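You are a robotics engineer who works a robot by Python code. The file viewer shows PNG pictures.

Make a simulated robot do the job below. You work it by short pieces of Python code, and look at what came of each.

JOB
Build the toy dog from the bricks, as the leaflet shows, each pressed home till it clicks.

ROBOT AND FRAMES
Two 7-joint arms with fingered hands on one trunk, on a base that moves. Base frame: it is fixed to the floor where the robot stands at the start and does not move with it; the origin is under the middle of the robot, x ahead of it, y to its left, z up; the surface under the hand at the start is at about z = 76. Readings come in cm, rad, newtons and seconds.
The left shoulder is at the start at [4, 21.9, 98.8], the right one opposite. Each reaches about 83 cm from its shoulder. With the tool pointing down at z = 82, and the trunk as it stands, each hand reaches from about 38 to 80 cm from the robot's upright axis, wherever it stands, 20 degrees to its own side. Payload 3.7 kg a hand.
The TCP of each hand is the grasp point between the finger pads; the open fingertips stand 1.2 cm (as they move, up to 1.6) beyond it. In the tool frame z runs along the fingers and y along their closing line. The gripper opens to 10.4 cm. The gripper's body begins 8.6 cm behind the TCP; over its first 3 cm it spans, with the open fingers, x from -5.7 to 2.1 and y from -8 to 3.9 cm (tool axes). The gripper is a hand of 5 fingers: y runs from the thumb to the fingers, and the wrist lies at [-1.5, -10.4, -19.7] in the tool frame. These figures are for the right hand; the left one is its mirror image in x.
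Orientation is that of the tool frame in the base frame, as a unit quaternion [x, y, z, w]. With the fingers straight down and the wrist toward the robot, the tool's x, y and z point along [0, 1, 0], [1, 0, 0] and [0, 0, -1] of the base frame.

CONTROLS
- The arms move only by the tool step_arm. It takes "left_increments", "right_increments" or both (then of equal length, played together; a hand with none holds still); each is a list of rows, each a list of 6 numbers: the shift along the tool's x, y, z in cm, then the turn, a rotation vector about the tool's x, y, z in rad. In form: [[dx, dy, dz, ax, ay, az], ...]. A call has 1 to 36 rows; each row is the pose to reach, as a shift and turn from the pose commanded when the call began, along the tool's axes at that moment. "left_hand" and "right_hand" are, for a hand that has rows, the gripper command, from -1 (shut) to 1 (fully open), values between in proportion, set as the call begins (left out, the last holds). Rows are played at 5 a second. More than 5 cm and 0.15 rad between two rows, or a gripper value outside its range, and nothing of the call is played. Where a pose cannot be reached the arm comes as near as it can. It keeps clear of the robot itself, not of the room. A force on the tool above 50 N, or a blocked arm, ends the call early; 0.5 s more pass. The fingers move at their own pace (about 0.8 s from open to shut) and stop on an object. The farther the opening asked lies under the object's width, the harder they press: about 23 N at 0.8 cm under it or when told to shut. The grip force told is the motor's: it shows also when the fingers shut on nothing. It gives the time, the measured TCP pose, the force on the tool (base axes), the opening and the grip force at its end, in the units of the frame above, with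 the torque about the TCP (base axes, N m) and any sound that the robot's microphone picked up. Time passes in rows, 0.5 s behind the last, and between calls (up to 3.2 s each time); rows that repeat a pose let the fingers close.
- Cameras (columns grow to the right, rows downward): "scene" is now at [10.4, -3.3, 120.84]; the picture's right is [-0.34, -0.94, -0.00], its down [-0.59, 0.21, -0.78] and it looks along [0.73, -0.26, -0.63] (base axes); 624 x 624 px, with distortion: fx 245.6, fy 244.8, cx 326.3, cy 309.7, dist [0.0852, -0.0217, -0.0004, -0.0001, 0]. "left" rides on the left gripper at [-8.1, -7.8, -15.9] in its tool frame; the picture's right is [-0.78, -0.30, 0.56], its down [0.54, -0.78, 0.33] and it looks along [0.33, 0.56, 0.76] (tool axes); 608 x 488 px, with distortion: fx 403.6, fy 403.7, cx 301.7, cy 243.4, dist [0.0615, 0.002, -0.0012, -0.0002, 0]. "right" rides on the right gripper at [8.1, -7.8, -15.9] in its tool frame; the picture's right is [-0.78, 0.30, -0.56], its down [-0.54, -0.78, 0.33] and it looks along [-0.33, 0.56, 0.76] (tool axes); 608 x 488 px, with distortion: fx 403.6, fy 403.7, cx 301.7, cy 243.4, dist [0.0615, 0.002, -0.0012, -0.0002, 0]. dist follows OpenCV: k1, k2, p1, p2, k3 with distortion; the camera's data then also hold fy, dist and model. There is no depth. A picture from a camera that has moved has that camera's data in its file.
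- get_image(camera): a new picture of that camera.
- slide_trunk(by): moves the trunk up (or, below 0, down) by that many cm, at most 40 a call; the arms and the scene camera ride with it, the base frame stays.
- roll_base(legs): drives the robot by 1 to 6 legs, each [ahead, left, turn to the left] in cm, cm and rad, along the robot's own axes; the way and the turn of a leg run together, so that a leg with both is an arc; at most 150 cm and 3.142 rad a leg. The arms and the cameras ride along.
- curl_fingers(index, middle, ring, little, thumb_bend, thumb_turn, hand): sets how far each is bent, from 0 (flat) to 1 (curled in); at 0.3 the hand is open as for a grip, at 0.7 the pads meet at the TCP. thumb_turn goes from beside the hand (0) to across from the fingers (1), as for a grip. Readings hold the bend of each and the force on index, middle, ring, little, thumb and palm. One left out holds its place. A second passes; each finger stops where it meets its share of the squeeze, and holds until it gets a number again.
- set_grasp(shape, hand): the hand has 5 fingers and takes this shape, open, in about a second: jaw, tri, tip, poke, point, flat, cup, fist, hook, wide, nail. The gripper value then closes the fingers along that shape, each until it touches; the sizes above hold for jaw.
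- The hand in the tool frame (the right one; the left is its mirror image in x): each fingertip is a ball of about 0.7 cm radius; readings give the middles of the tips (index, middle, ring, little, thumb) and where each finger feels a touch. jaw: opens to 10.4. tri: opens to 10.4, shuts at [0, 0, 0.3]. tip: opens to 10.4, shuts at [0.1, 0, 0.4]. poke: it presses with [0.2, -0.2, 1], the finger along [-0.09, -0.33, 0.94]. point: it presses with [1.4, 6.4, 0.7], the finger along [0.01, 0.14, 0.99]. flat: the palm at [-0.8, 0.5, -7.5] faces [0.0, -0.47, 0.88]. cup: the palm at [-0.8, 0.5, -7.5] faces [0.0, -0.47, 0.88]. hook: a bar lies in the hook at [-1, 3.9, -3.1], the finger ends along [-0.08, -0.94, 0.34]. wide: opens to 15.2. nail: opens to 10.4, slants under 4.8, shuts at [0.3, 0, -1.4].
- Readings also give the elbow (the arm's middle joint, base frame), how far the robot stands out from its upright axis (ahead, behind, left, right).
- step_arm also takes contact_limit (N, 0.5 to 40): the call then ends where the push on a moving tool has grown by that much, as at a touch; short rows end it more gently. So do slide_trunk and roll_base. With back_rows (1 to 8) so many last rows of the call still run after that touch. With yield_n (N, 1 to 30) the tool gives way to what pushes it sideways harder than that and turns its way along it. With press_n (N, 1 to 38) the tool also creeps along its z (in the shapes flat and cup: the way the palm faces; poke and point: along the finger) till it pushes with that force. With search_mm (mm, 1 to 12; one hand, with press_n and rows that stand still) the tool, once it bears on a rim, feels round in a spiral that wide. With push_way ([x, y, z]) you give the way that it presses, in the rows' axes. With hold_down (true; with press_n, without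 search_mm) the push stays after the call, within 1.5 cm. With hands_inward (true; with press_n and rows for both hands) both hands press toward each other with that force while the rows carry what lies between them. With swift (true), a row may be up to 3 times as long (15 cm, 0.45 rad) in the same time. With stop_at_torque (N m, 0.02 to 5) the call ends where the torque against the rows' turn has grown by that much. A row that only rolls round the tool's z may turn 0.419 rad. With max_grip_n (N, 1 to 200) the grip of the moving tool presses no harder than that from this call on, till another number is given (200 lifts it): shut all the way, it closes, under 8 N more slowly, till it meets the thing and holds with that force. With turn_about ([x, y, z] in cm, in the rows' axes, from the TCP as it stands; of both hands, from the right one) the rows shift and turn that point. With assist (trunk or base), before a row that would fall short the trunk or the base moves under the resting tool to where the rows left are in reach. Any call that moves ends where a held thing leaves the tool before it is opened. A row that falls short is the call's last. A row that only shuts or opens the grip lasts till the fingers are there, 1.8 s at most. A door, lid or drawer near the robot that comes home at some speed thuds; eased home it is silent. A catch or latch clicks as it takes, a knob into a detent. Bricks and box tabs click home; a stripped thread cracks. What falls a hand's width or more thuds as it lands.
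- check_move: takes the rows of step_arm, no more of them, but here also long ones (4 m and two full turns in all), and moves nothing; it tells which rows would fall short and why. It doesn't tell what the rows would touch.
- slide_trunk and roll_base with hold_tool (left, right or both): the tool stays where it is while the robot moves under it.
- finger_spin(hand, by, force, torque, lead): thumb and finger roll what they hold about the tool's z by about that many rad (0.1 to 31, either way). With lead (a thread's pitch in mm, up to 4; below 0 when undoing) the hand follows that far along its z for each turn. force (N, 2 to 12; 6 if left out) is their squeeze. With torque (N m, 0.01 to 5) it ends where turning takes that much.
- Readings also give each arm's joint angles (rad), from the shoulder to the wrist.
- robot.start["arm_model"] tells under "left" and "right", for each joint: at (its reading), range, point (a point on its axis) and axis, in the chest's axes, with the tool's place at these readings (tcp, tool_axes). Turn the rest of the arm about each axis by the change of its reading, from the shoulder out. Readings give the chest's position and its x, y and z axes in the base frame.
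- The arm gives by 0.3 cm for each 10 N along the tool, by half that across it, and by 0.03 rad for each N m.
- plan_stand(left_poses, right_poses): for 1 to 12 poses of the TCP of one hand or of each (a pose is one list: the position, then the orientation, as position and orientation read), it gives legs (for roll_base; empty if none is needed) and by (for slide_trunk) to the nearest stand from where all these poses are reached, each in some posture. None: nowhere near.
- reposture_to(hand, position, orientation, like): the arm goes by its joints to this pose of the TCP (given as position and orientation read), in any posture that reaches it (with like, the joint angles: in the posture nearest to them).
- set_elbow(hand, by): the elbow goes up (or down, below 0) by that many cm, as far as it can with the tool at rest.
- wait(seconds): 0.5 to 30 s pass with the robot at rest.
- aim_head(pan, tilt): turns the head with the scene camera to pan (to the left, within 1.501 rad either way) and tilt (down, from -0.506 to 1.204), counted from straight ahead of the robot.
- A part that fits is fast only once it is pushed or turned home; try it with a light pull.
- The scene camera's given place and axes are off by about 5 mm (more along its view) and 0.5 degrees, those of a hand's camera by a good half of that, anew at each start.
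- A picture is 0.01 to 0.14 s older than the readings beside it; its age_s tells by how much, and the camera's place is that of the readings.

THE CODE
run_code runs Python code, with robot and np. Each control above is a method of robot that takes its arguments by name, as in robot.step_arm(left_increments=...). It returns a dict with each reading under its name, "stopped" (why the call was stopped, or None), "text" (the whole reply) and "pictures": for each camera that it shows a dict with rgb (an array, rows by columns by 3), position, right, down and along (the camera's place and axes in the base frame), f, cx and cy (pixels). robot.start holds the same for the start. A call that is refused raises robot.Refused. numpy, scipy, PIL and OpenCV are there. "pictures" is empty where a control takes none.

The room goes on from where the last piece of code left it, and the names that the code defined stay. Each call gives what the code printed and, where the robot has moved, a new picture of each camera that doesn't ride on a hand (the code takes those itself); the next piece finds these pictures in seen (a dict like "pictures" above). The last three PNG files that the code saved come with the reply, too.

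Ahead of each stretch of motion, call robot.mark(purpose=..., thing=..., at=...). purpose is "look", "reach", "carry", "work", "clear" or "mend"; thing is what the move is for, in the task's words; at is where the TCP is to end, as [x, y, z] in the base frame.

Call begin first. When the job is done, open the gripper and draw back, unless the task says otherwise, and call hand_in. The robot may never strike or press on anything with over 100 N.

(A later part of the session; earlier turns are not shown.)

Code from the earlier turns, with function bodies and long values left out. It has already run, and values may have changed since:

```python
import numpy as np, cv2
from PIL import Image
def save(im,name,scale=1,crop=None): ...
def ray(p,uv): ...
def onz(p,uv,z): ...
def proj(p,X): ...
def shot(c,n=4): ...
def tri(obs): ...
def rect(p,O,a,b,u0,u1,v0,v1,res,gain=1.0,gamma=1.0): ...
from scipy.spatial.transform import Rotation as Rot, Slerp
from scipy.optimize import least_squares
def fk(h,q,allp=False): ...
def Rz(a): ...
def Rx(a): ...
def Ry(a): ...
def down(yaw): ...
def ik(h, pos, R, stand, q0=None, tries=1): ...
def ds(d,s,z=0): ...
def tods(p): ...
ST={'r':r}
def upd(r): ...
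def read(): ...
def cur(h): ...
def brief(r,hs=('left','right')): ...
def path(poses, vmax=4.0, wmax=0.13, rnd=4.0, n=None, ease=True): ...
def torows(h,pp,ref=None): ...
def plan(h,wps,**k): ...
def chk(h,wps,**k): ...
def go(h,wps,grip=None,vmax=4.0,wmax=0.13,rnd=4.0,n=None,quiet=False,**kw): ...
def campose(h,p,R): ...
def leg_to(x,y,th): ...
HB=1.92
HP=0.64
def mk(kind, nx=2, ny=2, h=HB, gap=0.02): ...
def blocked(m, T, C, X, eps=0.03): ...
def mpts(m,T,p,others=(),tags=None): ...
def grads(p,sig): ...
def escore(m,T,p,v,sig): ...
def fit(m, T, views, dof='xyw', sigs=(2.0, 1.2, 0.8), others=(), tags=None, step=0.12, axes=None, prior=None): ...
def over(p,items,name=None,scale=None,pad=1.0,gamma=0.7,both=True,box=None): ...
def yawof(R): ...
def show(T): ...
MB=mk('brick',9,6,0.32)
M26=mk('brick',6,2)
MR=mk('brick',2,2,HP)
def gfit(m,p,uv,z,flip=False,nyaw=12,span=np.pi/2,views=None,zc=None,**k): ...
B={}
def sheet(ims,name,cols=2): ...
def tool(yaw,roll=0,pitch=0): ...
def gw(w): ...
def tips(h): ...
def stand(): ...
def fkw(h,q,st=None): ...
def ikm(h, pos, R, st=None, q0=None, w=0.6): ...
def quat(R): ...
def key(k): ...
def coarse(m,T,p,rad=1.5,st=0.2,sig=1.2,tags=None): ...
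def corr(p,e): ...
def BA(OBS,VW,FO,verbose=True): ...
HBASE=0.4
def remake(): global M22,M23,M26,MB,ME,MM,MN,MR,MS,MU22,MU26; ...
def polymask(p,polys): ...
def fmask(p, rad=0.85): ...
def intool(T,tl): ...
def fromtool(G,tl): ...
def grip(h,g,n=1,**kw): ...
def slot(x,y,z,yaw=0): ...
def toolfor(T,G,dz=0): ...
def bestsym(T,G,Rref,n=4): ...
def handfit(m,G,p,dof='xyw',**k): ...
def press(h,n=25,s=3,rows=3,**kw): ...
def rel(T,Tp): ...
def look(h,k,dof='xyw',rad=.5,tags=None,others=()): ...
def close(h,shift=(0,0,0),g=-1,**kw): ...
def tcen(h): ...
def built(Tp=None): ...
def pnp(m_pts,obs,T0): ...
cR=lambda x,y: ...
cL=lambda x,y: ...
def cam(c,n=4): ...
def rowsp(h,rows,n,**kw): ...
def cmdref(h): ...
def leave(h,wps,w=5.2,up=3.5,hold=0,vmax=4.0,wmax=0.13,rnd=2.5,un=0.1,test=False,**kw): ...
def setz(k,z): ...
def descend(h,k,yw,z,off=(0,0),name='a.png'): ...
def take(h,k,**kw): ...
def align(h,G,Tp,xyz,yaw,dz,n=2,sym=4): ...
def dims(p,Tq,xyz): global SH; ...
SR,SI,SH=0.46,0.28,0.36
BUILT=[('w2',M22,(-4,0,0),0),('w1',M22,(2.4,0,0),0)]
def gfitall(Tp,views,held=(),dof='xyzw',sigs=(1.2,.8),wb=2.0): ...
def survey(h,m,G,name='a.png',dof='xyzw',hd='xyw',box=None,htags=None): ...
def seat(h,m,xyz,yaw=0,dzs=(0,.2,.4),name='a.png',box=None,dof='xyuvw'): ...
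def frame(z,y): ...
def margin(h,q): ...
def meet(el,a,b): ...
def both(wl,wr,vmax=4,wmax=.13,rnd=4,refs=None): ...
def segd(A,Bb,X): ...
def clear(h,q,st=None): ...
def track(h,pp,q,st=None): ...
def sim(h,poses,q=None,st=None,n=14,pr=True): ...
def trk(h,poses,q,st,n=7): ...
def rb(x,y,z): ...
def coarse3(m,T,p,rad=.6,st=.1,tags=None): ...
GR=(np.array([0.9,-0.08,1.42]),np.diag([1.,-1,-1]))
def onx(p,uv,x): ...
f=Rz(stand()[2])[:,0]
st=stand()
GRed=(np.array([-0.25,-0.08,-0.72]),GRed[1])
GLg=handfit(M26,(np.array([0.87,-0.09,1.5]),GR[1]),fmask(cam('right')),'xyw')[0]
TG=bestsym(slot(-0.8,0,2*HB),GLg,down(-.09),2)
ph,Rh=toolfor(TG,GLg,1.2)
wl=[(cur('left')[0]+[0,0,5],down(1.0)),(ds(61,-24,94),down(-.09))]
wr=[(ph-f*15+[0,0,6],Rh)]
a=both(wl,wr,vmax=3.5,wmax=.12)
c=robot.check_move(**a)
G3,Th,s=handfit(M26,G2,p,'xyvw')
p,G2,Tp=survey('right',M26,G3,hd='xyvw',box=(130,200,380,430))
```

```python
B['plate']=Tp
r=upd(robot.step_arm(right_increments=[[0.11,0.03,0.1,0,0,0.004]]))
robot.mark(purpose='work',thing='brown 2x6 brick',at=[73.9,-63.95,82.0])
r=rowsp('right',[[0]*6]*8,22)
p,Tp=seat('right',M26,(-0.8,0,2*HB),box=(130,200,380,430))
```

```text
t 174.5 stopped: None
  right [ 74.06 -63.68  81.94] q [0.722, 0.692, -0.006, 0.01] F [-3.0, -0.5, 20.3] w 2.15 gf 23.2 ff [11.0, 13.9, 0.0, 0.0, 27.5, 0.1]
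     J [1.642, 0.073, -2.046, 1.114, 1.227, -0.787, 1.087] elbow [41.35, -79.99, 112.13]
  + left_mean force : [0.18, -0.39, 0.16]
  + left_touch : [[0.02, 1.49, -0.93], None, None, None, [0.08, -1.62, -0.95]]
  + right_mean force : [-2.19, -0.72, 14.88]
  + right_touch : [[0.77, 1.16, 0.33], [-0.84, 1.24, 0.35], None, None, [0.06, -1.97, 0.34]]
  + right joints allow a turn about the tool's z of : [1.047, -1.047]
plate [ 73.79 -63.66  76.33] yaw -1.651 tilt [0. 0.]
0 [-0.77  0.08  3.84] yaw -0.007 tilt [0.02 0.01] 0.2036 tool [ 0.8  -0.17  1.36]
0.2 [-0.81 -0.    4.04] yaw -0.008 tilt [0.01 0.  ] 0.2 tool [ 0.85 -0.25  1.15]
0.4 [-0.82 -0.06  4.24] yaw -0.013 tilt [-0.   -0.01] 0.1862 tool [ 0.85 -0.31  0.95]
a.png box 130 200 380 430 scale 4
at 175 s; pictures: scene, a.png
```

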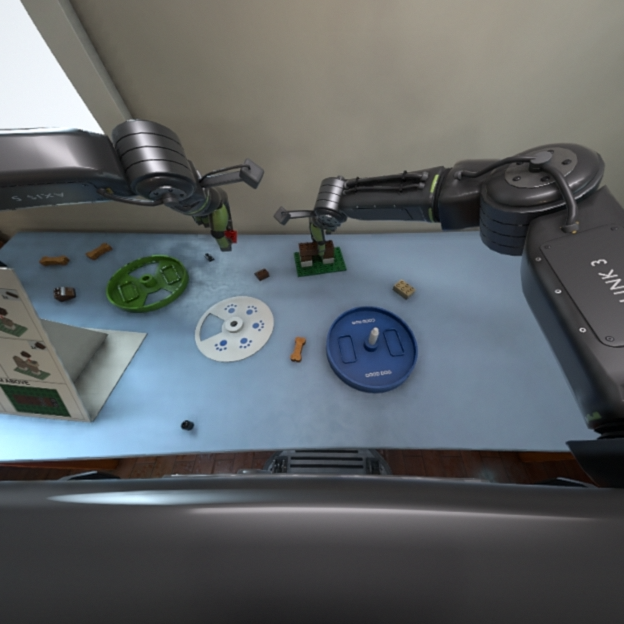

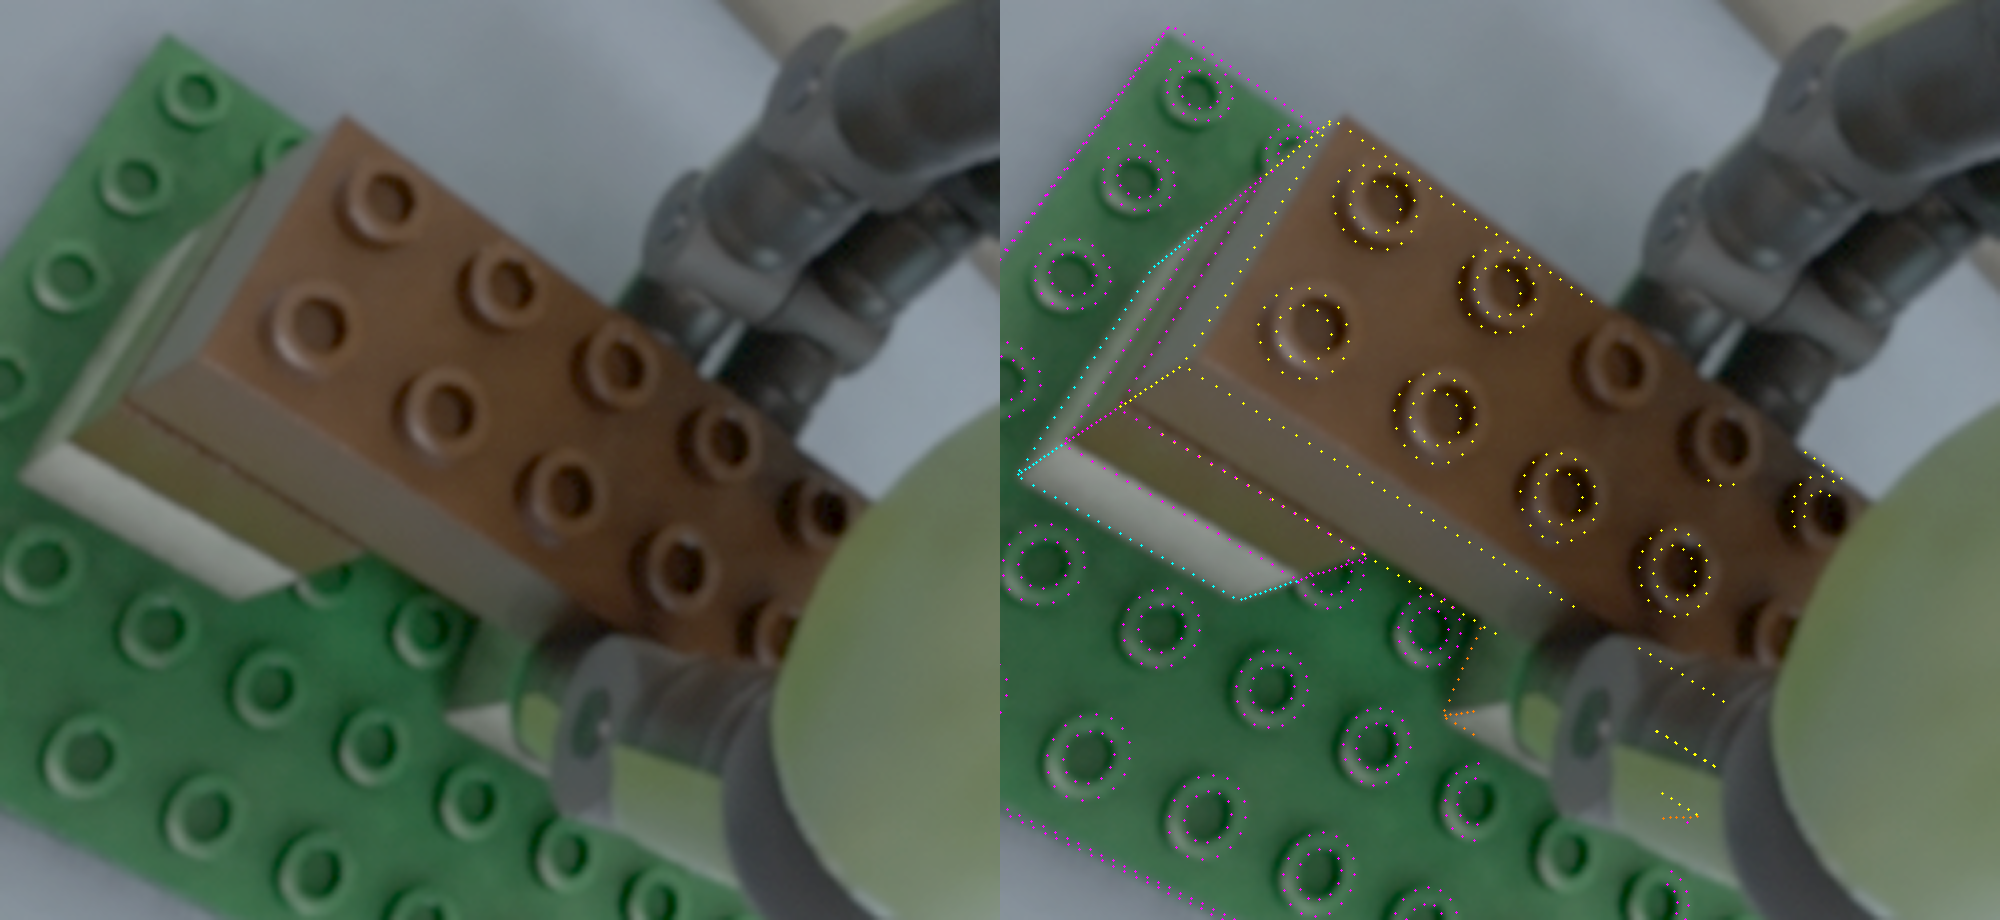

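```python
B['plate']=Tp
def overtop(h,xyz,htop,w=4.5,yaw=None,gap=1.75):
    # let go, rise over the studs, shut the tips on the way across
    p0,R0=cur(h);Rl=down(yawof(B['plate'][1])+np.pi/2 if yaw is None else yaw);tg=slot(xyz[0],xyz[1],xyz[2]+htop+SH)[0]+[0,0,gap];ref=cmdref(h)
    up=np.r_[p0[:2],tg[2]]
    pp=[(p0+[0,0,.1],R0),(p0+[0,0,.15],R0),(p0+[0,0,.5],R0),((p0+up)/2+[0,0,.3],Rl),(up,Rl)]
    r=upd(robot.step_arm(**{h+'_increments':torows(h,pp,ref),h+'_hand':gw(w)}));brief(r,[h])
    tg=tg+Rl@[0,0.1,0];pp=[((cur(h)[0]+tg)/2,Rl)]+[(tg,Rl)]*4
    r=upd(robot.step_arm(**{h+'_increments':torows(h,pp),h+'_hand':-1}));brief(r,[h]);return r
robot.mark(purpose='work',thing='brown 2x6 brick',at=list(map(float,slot(-0.8,0,3*HB+1.4)[0])))
r=overtop('right',(-0.8,0,2*HB+0.2),HB)
r=rowsp('right',[[0]*6]*10,36)
p,Tp=seat('right',M26,(-0.8,0,2*HB),box=(130,230,380,460))
```

```text
t 176.0 stopped: None
  right [ 73.83 -63.67  84.86] q [0.736, 0.677, -0.003, -0.002] F [-0.2, -0.8, -1.3] w 4.66 gf 0.1 ff [0.0, 0.1, 0.1, 0.0, 0.0, 0.0]
     J [1.693, 0.096, -2.002, 1.157, 1.264, -0.857, 1.101] elbow [40.89, -81.3, 113.57]
  + left_touch : [[0.13, 1.51, -0.93], None, None, None, [0.11, -1.66, -0.91]]
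  + right joints allow a turn about the tool's z of : [1.047, -1.222]
t 177.5 stopped: None
  right [ 74.04 -62.88  84.82] q [0.736, 0.677, 0.002, 0.0] F [0.0, 0.3, 0.1] w 1.17 gf 0.1 ff [0.1, 0.0, 0.0, 0.0, 0.1, 0.1]
     J [1.689, 0.082, -1.997, 1.155, 1.25, -0.857, 1.124] elbow [40.99, -80.56, 113.59]
  + left_mean force : [0.18, 0.36, -0.18]
  + left_touch : [[0.04, 1.53, -0.99], None, None, None, [-0.06, -1.75, -0.95]]
  + right_mean force : [-0.2, -0.1, -0.16]
  + right joints allow a turn about the tool's z of : [1.047, -1.222]
t 179.9 stopped: None
  right [ 74.42 -62.72  83.76] q [0.737, 0.676, 0.016, 0.004] F [3.5, -0.8, 35.9] w 0.0 gf 22.9 ff [64.9, 0.0, 0.0, 0.0, 0.0, 0.1]
     J [1.648, 0.072, -1.993, 1.115, 1.203, -0.822, 1.138] elbow [41.21, -80.57, 112.18]
  + left_mean force : [-0.04, 0.06, -0.03]
  + left_touch : [[-0.02, 1.5, -0.9], None, None, None, [0.07, -1.75, -0.93]]
  + right_mean force : [3.23, -0.03, 23.1]
  + right_touch : [[0.47, -0.13, 0.42], None, None, None, None]
  + right joints allow a turn about the tool's z of : [1.047, -1.222]
  + heard : click
plate [ 73.44 -63.62  76.29] yaw -1.645 tilt [0. 0.]
0 [-0.82  0.01  3.84] yaw 0.001 tilt [-0.01  0.01] 0.1832 tool [-0.22 -0.99  3.2 ]
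0.2 [-0.83 -0.06  4.04] yaw 0.001 tilt [-0.03  0.01] 0.1796 tool [-0.21 -1.05  3.  ]
0.4 [-0.84 -0.12  4.24] yaw 0.003 tilt [-0.04  0.02] 0.173 tool [-0.19 -1.11  2.8 ]
a.png box 130 230 380 460 scale 4
at 180 s; pictures: scene, a.png
```

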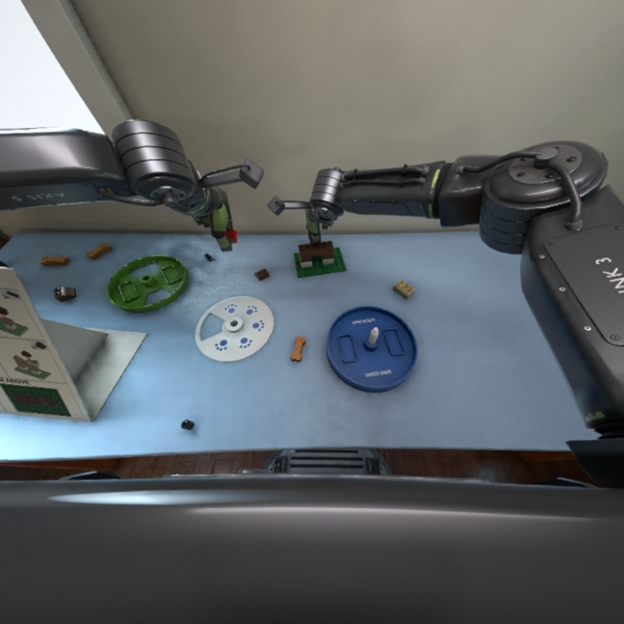

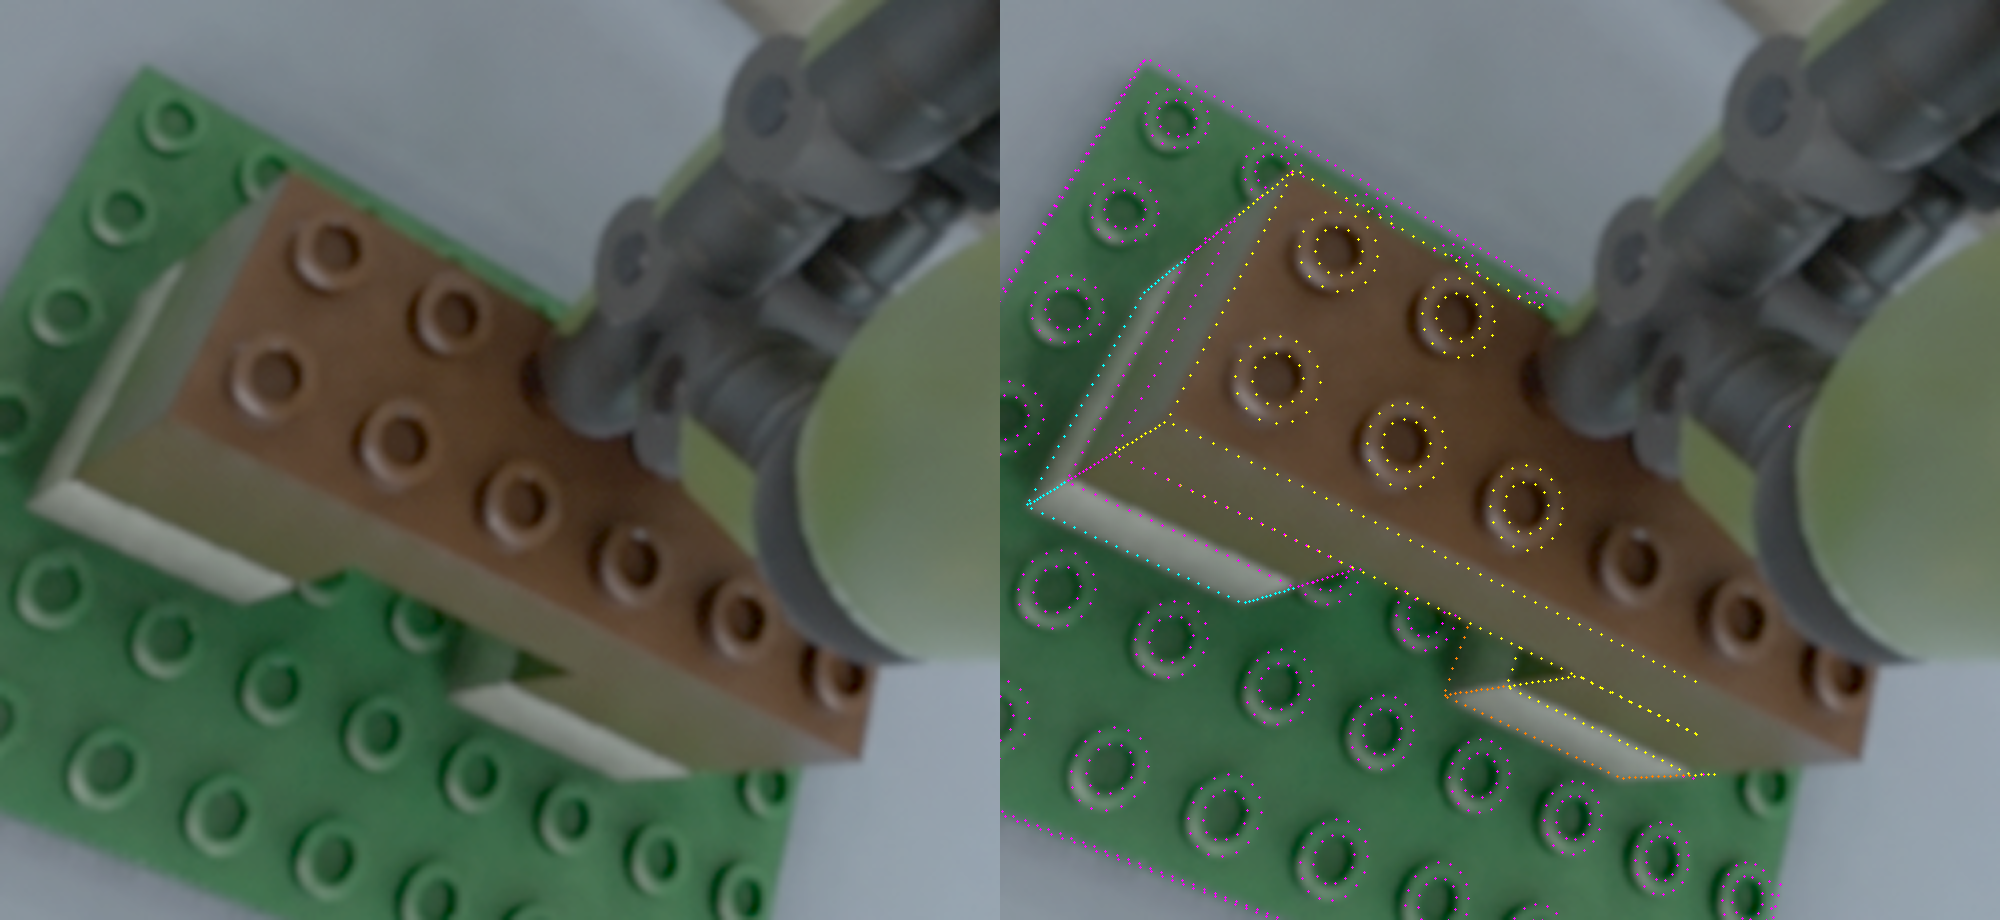

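```python
B['plate']=(np.r_[Tp[0][:2],76.15],Tp[1]);BUILT.append(('long',M26,(-0.8,0,2*HB),0))
robot.mark(purpose='clear',thing='brown 2x6 brick',at=list(map(float,ds(76,-77,88))))
r=leave('right',[(ds(76,-77,88),down(-0.75))],w=5.3,up=4.0)
if r:
    p=fmask(cam('left'));GRed2,T,s=handfit(MR,GRed,p,'xyw');print(GRed2[0],yawof(GRed2[1]))
    for d in('xyvw','xyuvw'):
        G3,T,s=handfit(MR,GRed2,p,d);print(d,G3[0],Rot.from_matrix(G3[1]@GRed2[1].T).as_rotvec()*100,round(s,4))
    TG=bestsym(slot(2.4,0,3*HB),GRed2,down(-.08));ph,Rh=toolfor(TG,GRed2,1.2)
    robot.mark(purpose='carry',thing='red plate',at=list(map(float,toolfor(TG,GRed2)[0])))
    wp=[(ph+[0,0,4],Rh),(ph,Rh)];sim('left',[cur('left')]+wp);c=chk('left',wp,vmax=3)
    if 'every row' in c['text'] and ST['r']['left_gripper_width']>2.3:
        r=go('left',wp,vmax=3,rnd=3);p,G2,Tp=survey('left',MR,GRed2,box=(180,200,420,440))
```

```text
t 183.7 stopped: None
  right [ 53.2  -94.42  88.77] q [0.915, 0.403, -0.013, 0.0] F [0.1, -0.6, -0.3] w 5.28 gf 0.1 ff [0.0, 0.1, 0.1, 0.0, 0.0, 0.0]
     J [1.974, 1.037, -2.135, 1.936, 1.025, -1.213, 1.494] elbow [19.35, -101.18, 116.39]
  + left_touch : [[-0.06, 1.5, -0.99], None, None, None, [0.12, -1.7, -0.91]]
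  + right joints allow a turn about the tool's z of : [2.094, -3.665]
[-0.35 -0.11 -0.72] -3.1358216057729162
xyvw [-0.27 -0.14 -0.72] [-0.    8.65 -1.38] 0.2216
xyuvw [-0.23 -0.19 -0.72] [ 5.46 12.74 -2.66] 0.2312
left err 0.00 margin 0.49 clear leaflet/table/peg [ 6.92  7.29 20.9 ] q [ 1.59  0.09 -1.89  1.14 -2.09  1.15 -1.66] elbow [ 61.46 -21.37 110.3 ]
12 rows: every row is in reach
left fingertips at the last pose, as now bent (base frame): [[75.5, -65.9, 84.2], [73.3, -64.7, 88.5], [73.2, -63.0, 89.2], [73.2, -61.8, 89.7], [71.2, -65.6, 84.3]]
t 187.3 stopped: None
  left [ 73.45 -65.65  82.86] q [0.73, 0.683, 0.001, -0.002] F [0.8, -0.4, 0.0] w 2.69 gf 5.1 ff [5.7, 0.2, 0.1, 0.0, 5.7, 0.1]
     J [1.593, 0.106, -1.88, 1.161, -2.098, 1.155, -1.667] elbow [53.67, -36.17, 110.37]
  + left_touch : [[0.03, 1.42, -0.98], None, None, None, [0.14, -1.71, -0.9]]
  + left joints allow a turn about the tool's z of : [0.873, -0.873]
in hand [-0.34 -0.18 -0.72] yaw -3.075 was [-0.35 -0.11 -0.72] touch -0.15
plate [ 73.56 -63.65  75.99] yaw -1.646 tilt [0. 0.] | rel [ 2.35 -0.13  7.19] yaw -0.058 tilt [0.01 0.  ]
a.png box 180 200 420 440 scale 4
at 187 s; pictures: scene, a.png
```

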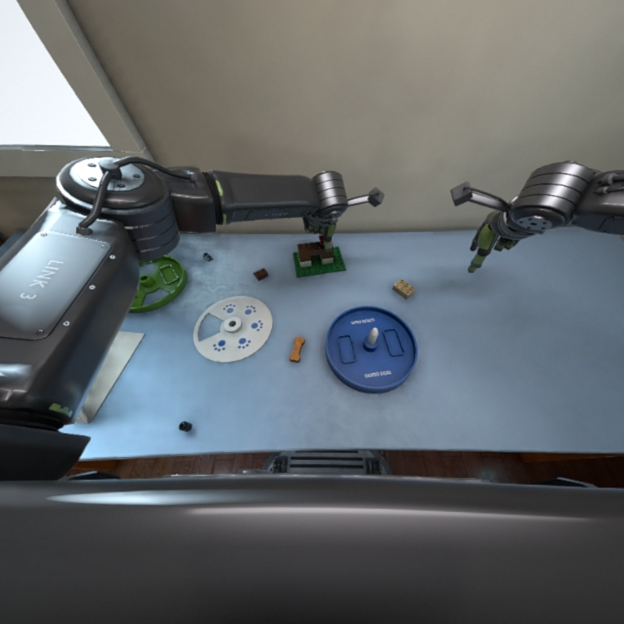

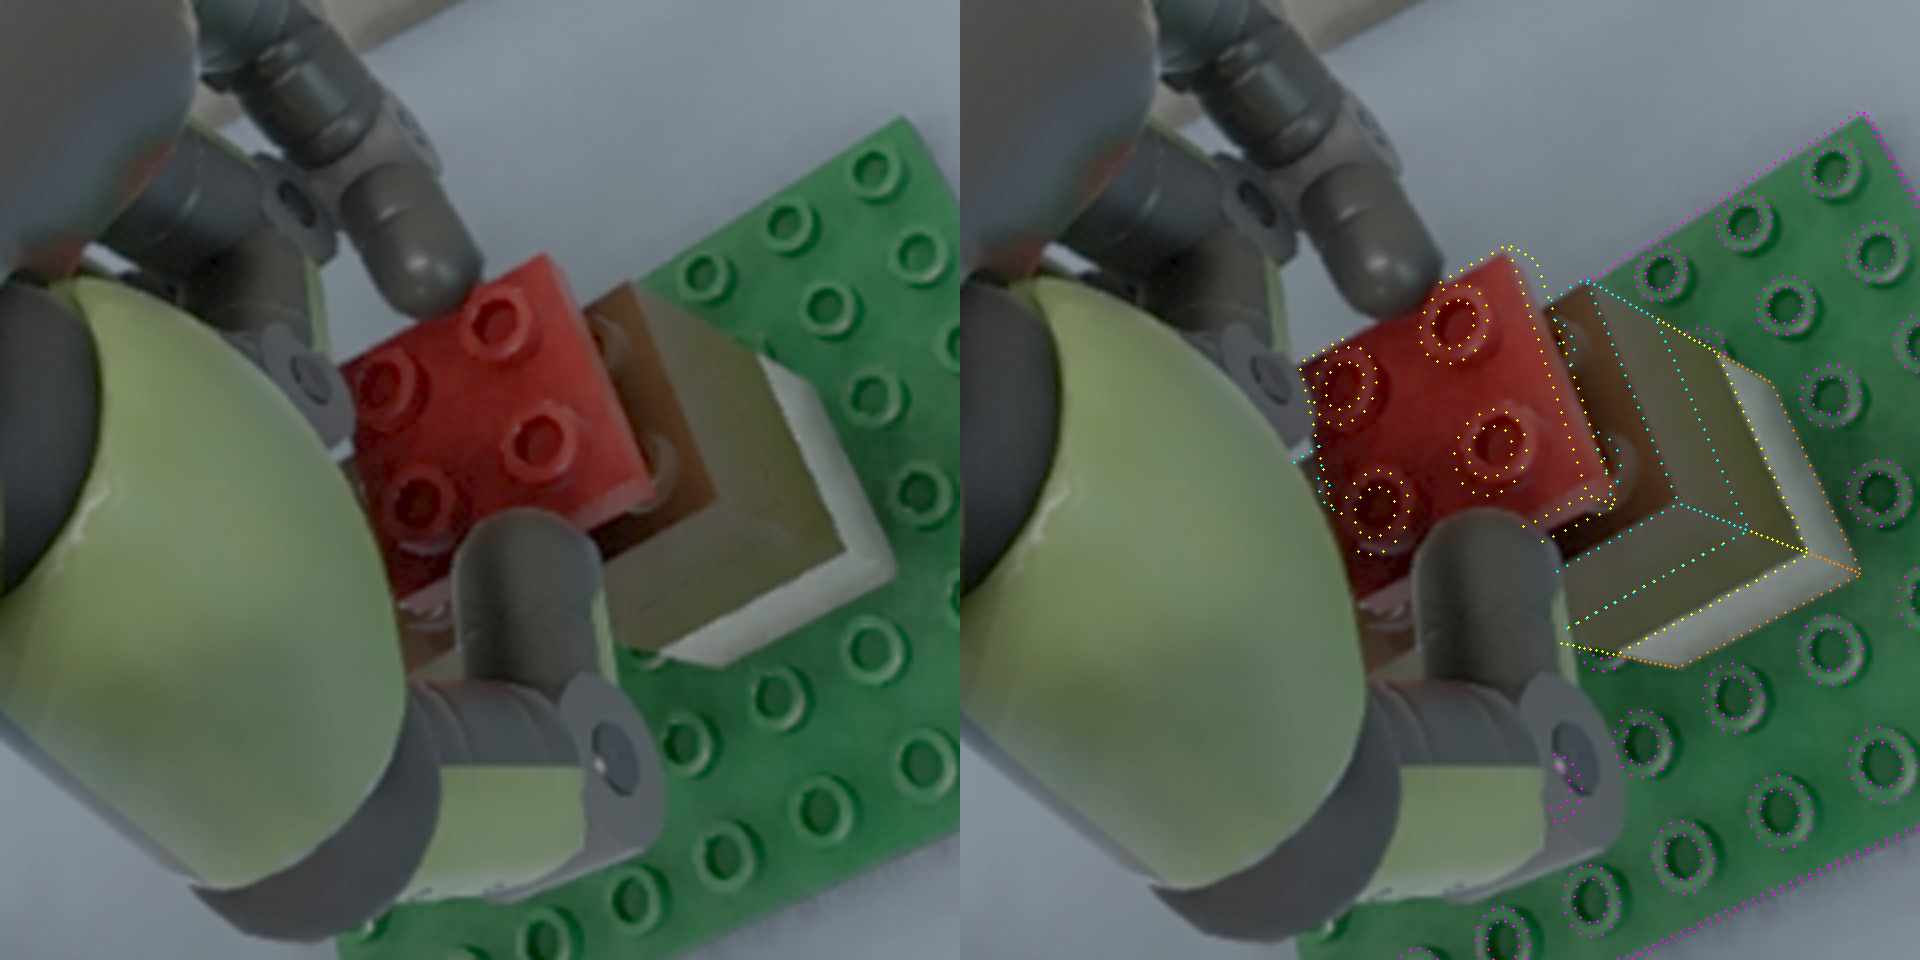

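```python
def zoom(p,box,scale,name,gamma=.7,grid=10):
    x0,y0,x1,y1=box;im=cv2.resize((((p['rgb'][y0:y1,x0:x1]/255.)**gamma)*255).astype(np.uint8),None,fx=scale,fy=scale,interpolation=cv2.INTER_CUBIC)
    Image.fromarray(im).save(name);return lambda x,y:(x0+(x+.5)/scale-.5,y0+(y+.5)/scale-.5)
p=fmask(cam('left',12),rad=.7);zp=zoom(p,(255,250,365,365),10,'a.png')
```

```text
at 187 s; pictures: a.png
```

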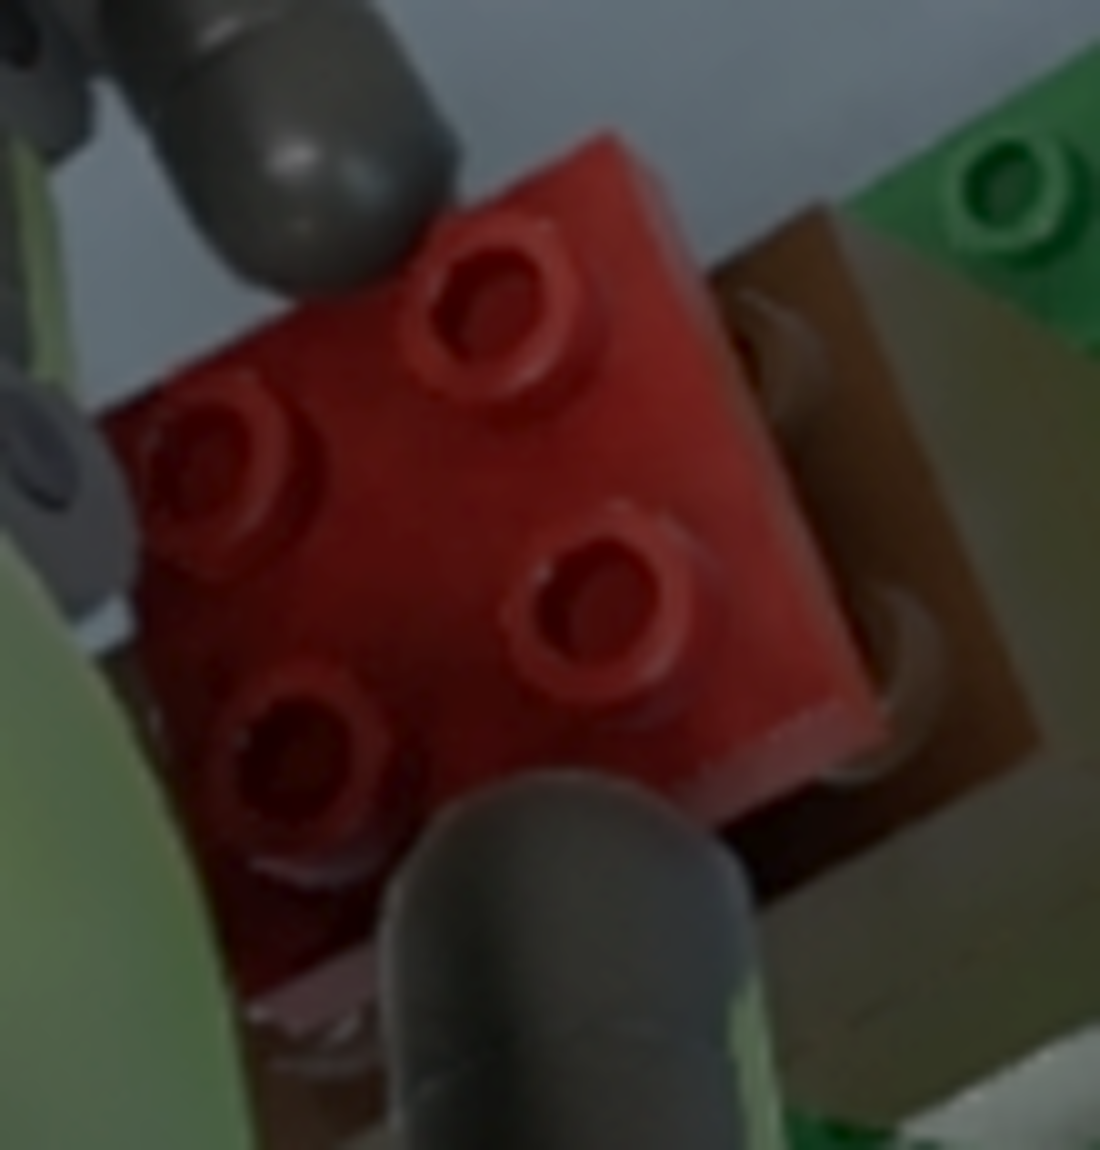

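```python
def pnp2(obs,T0,extra=None):
    mkT=lambda x:(T0[0]+x[:3],Rot.from_rotvec(x[3:]).as_matrix()@T0[1])
    def f(x):
        T=mkT(x);r=[proj(p_,T[0]+T[1]@np.array(X))[0]-np.array(uv) for p_,X,uv in obs]
        if extra:r.append(extra(T))
        return np.concatenate(r)
    s=least_squares(f,np.zeros(6));print('rms %.2f'%np.sqrt(np.mean(s.fun**2)));return mkT(s.x)
a=1.56;zs=HP+SH
obs=[(p,(.8,.8,zs),zp(488,306)),(p,(-.8,.8,zs),zp(200,465)),(p,(.8,-.8,zs),zp(600,603)),(p,(-.8,-.8,zs),zp(293,758)),(p,(a,a,HP),zp(612,128)),(p,(-a,a,HP),zp(100,425)),(p,(a,-a,HP),zp(853,697)),(p,(-a,-a,HP),zp(248,1012)),(p,(a,-a,0),zp(890,740))]
tl=cur('left');pm=tl[0]+tl[1]@[0.03,-0.13,-0.95]
for wgt in(0,10):
    T=pnp2(obs,slot(2.4,0,7.0),lambda T:wgt*((T[1].T@(pm-T[0]))[1:]-[0,0.28]));print(show(rel(T,Tp)),'pinch in plate',T[1].T@(pm-T[0]),'tool',intool(T,tl)[0])
Tred=T;over(p,[(MR,T),(MB,Tp)]+built(Tp),'a.png',scale=7,box=(245,240,385,375),gamma=.6);
```

```text
rms 0.63
[ 2.18 -0.    6.93] yaw 0.009 tilt [0.12 0.03] pinch in plate [-0.26 -0.09  0.46] tool [-0.17 -0.05 -0.46]
rms 0.66
[ 2.26 -0.08  7.06] yaw 0.009 tilt [0.11 0.04] pinch in plate [-0.31 -0.01  0.32] tool [-0.25 -0.13 -0.6 ]
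a.png box 245 240 385 375 scale 7
at 187 s; pictures: a.png
```

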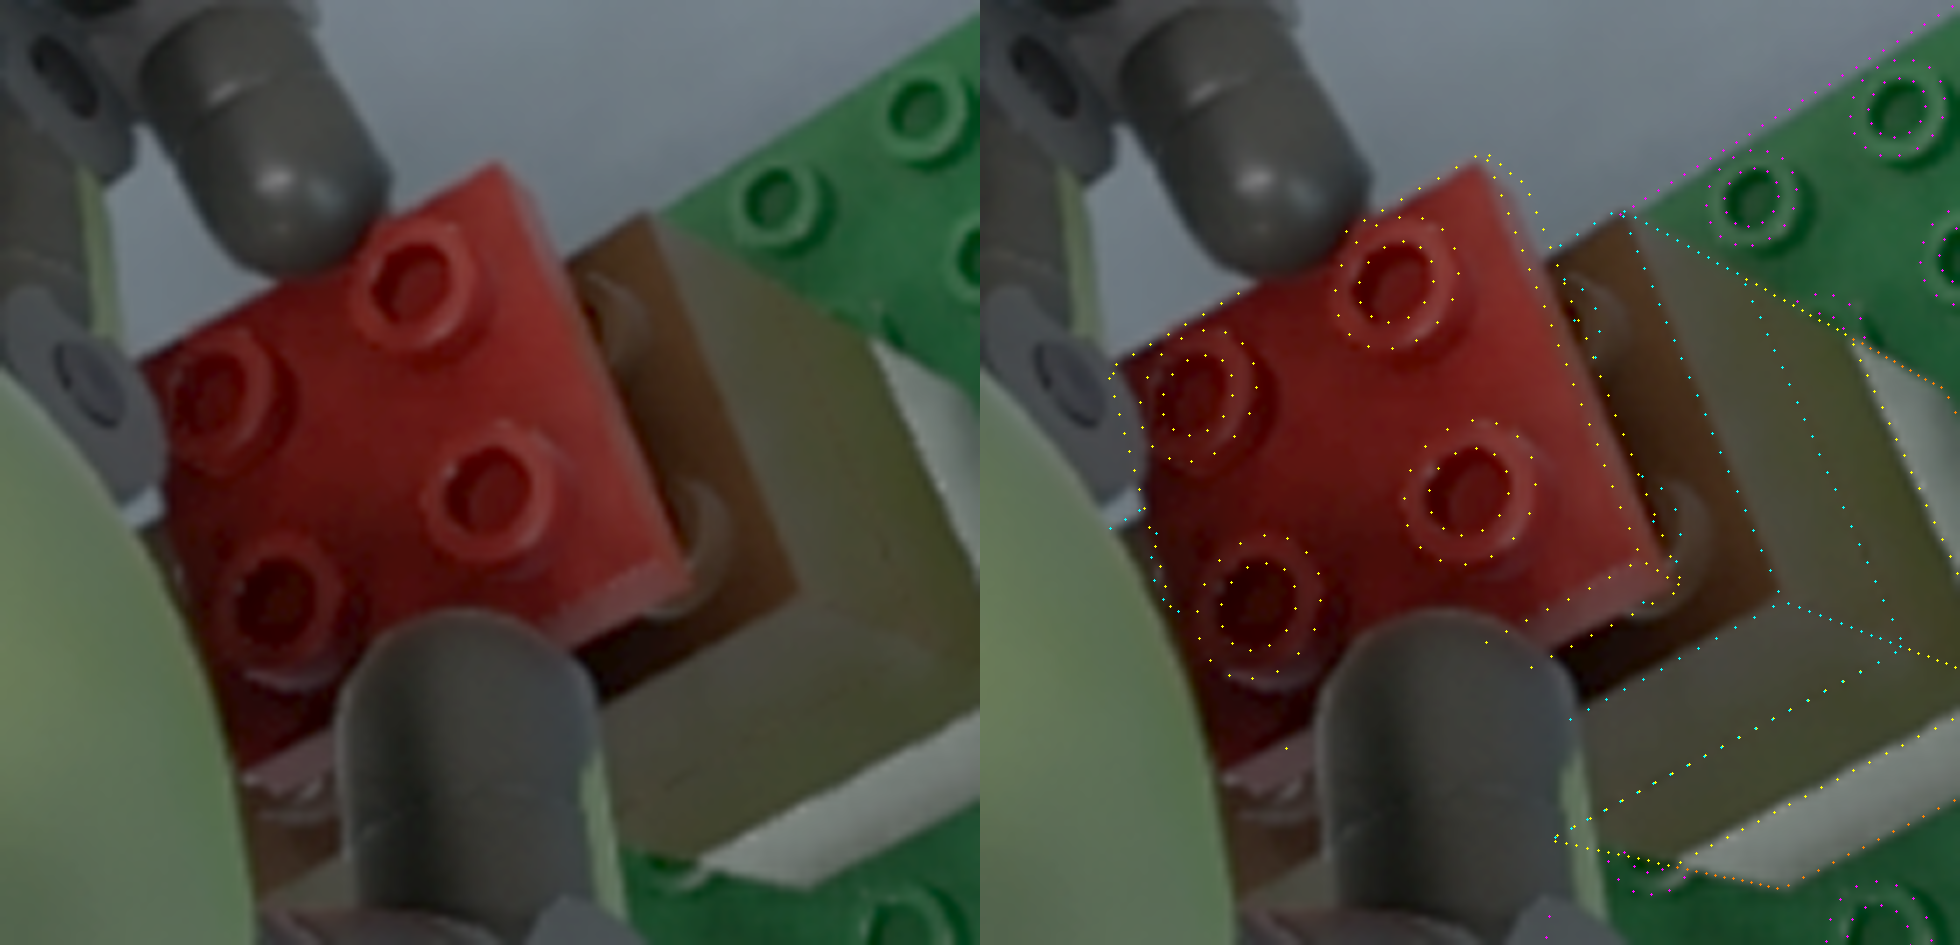

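```python
Tm=(Tred[0],Slerp([0,1],Rot.from_matrix([Tred[1],Tp[1]]))(0.15).as_matrix());Gt=intool(Tm,cur('left'));Gtrue=intool(Tred,cur('left'))
r=align('left',Gt,Tp,(2.4,0,3*HB),0,0.58,n=3)
p=fmask(cam('left',12),rad=.7);Th=fromtool(Gtrue,cur('left'));Tp=gfitall(coarse(MB,B['plate'],p,rad=.4,st=.1),[p],[(MR,Th)]);print(show(Tp),'|',show(rel(Th,Tp)))
zp=zoom(p,(255,250,365,365),10,'a.png');over(p,[(MR,Th),(MB,Tp)]+built(Tp),'b.png',scale=7,box=(245,240,385,375),gamma=.6);
```

```text
shift [ 0.09 -0.21 -0.74] turn [-9.53 -2.67 -0.93]
t 188.2 stopped: None
  left [ 73.66 -65.66  82.36] q [0.733, 0.679, -0.021, 0.044] F [-0.1, 0.3, 2.5] w 2.74 gf 5.4 ff [6.4, 0.0, 0.1, 0.1, 6.4, 0.1]
     J [1.573, 0.164, -1.881, 1.234, -2.182, 1.075, -1.567] elbow [54.03, -34.15, 109.52]
  + left_touch : [[-0.03, 1.57, -1.07], None, None, None, [0.13, -1.68, -0.88]]
  + left joints allow a turn about the tool's z of : [0.873, -1.047]
[ 73.63 -63.52  76.15] yaw -1.647 tilt [0. 0.] | [2.33 0.05 6.42] yaw 0.002 tilt [0.01 0.  ]
b.png box 245 240 385 375 scale 7
at 188 s; pictures: scene, a.png, b.png
```

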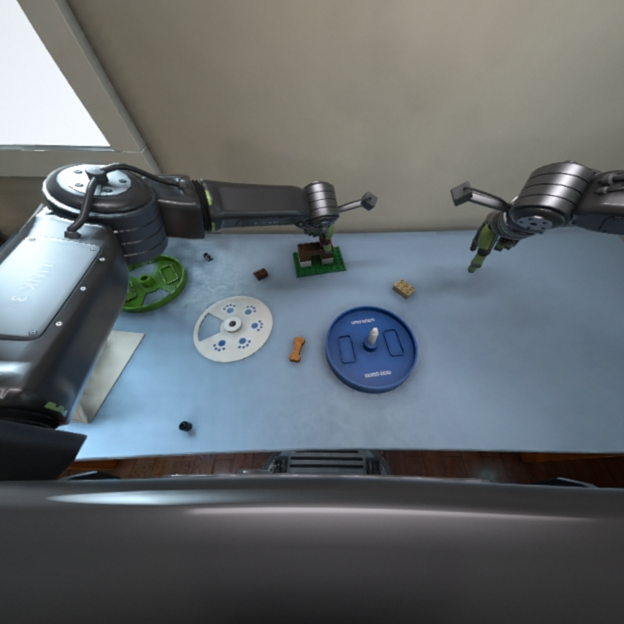

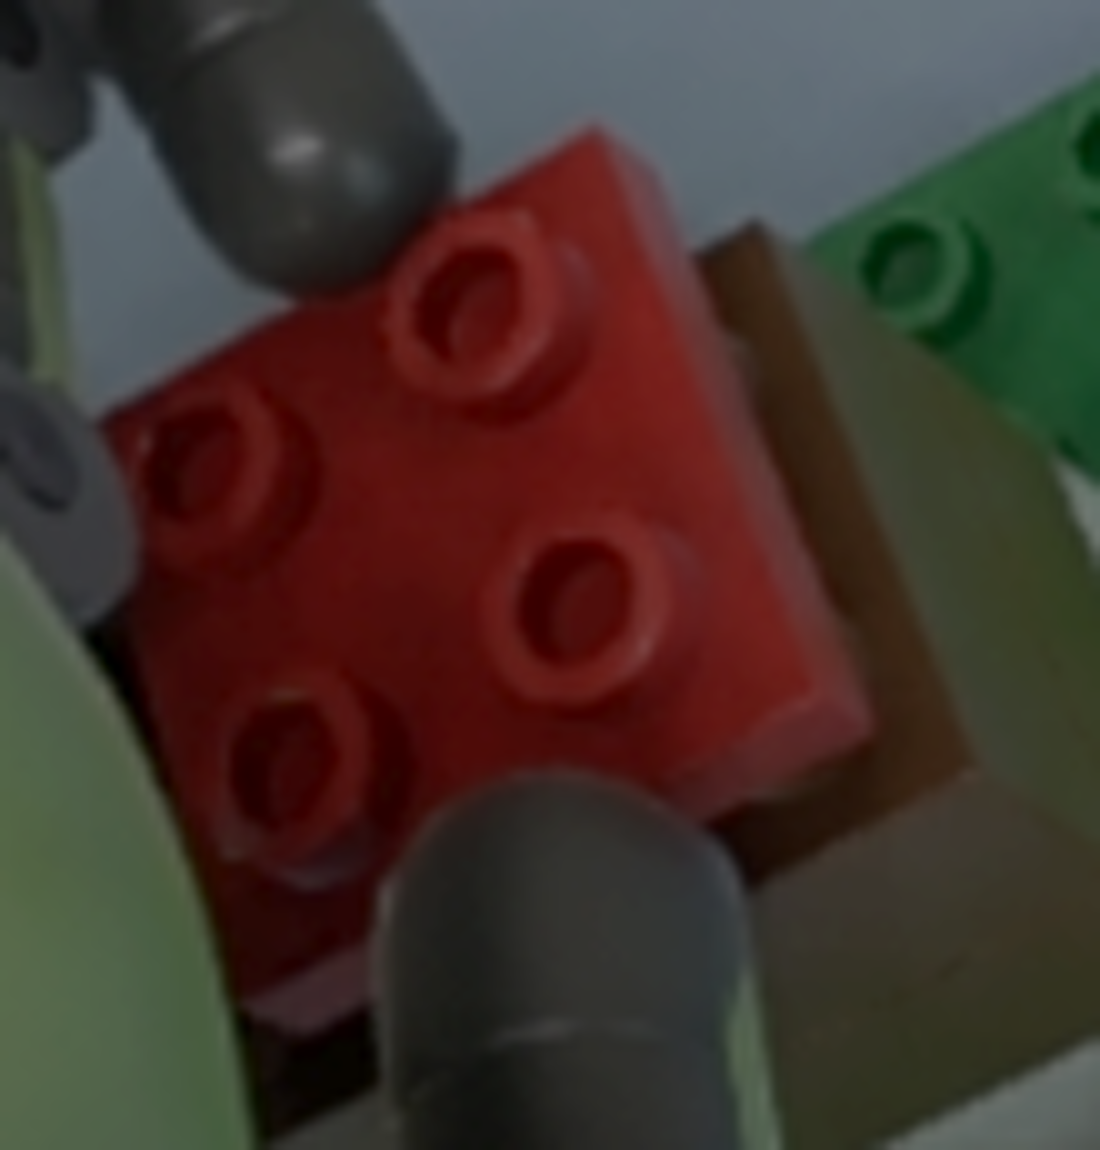

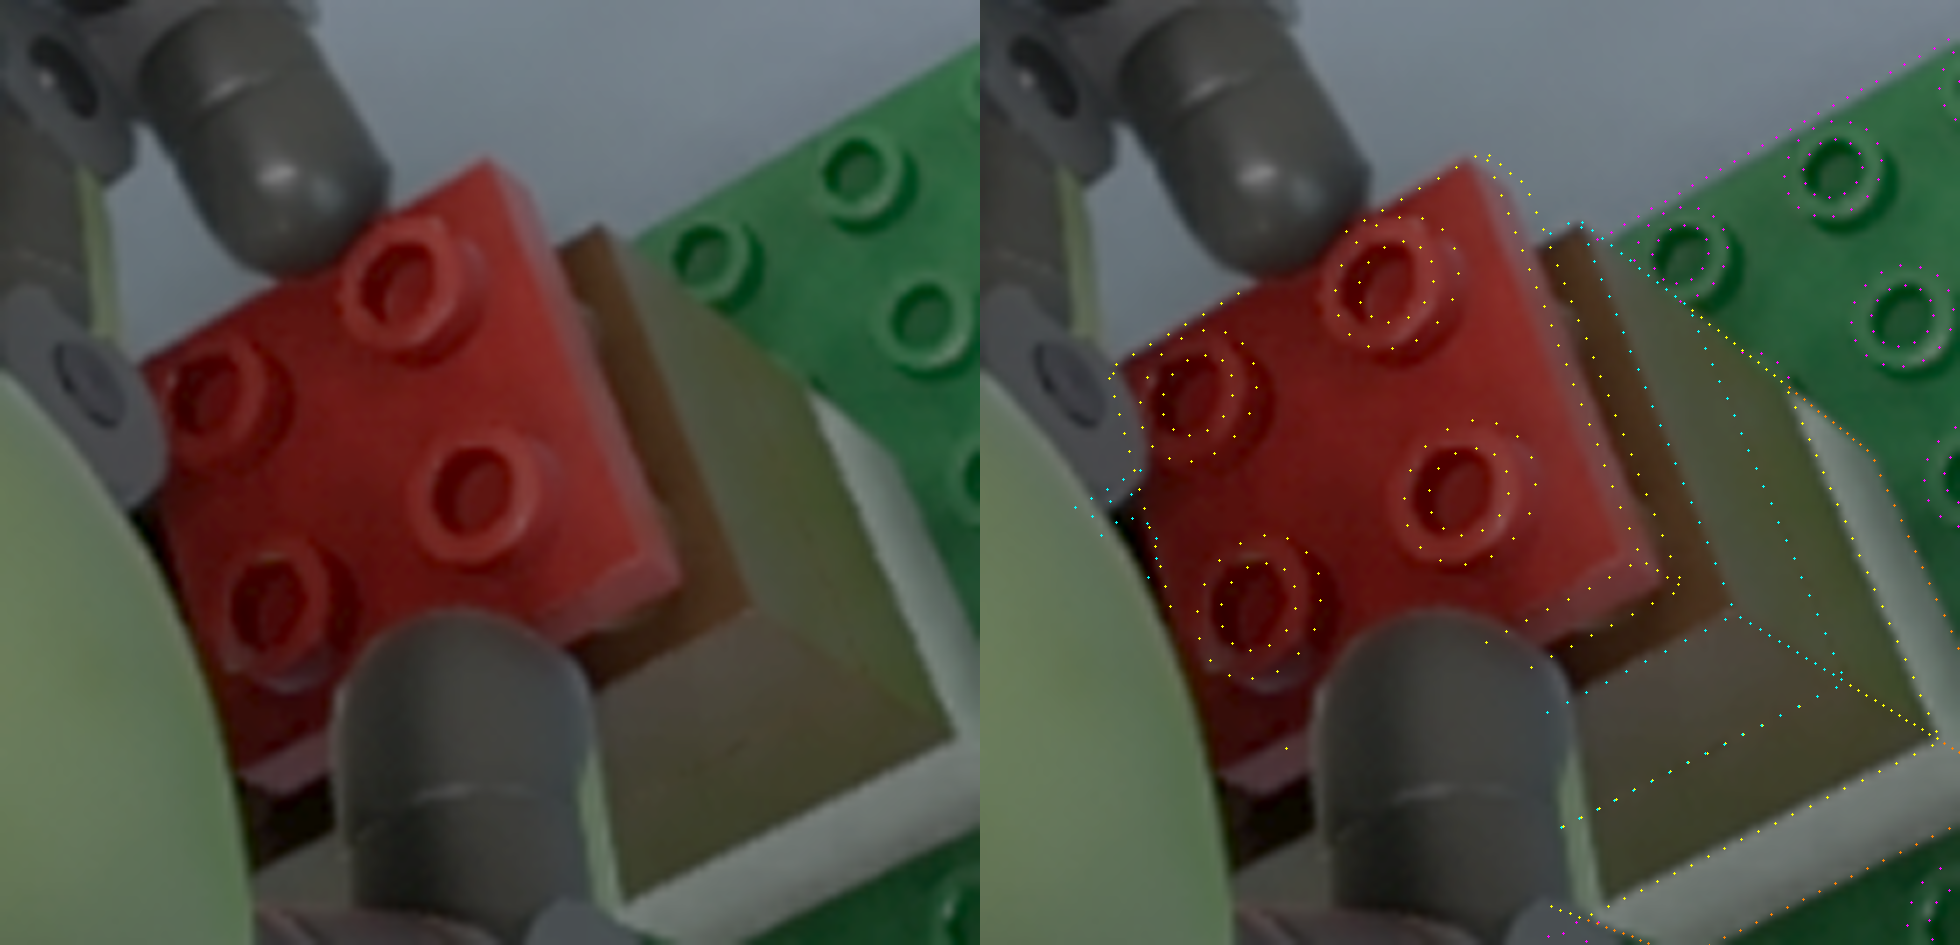

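```python
obs=[(p,(.8,.8,zs),zp(468,306)),(p,(-.8,.8,zs),zp(193,467)),(p,(.8,-.8,zs),zp(578,606)),(p,(-.8,-.8,zs),zp(283,762)),(p,(a,a,HP),zp(597,122)),(p,(-a,a,HP),zp(102,425)),(p,(a,-a,HP),zp(825,697)),(p,(-a,-a,HP),zp(243,1012)),(p,(a,-a,0),zp(873,733)),(p,(-a,-a,0),zp(297,1038))]
B['plate']=Tp
for wgt in(0,30):
    T=pnp2(obs,slot(2.4,0,6.2),lambda T:wgt*np.array([rel(T,Tp)[0][2]-3*HB-SH]));print(show(rel(T,Tp)),'tool',intool(T,cur('left'))[0])
zt=Tp[0][2]+HBASE+3*HB
print('body corners',[rel((onz(p,zp(*u),zt)[0],np.eye(3)),Tp)[0] for u in((980,772),(760,222))],'expected (3.96,-1.56),(3.96,1.56)')
```

```text
rms 0.67
[2.23 0.16 6.28] yaw -0.009 tilt [-0.02 -0.  ] tool [-0.14 -0.02 -0.47]
rms 0.71
[2.16 0.25 6.13] yaw -0.007 tilt [-0.01 -0.01] tool [-0.05  0.06 -0.32]
body corners [array([ 3.99, -1.56,  5.76]), array([3.99, 1.51, 5.76])] expected (3.96,-1.56),(3.96,1.56)
at 188 s; pictures: none, as the robot has not moved
```

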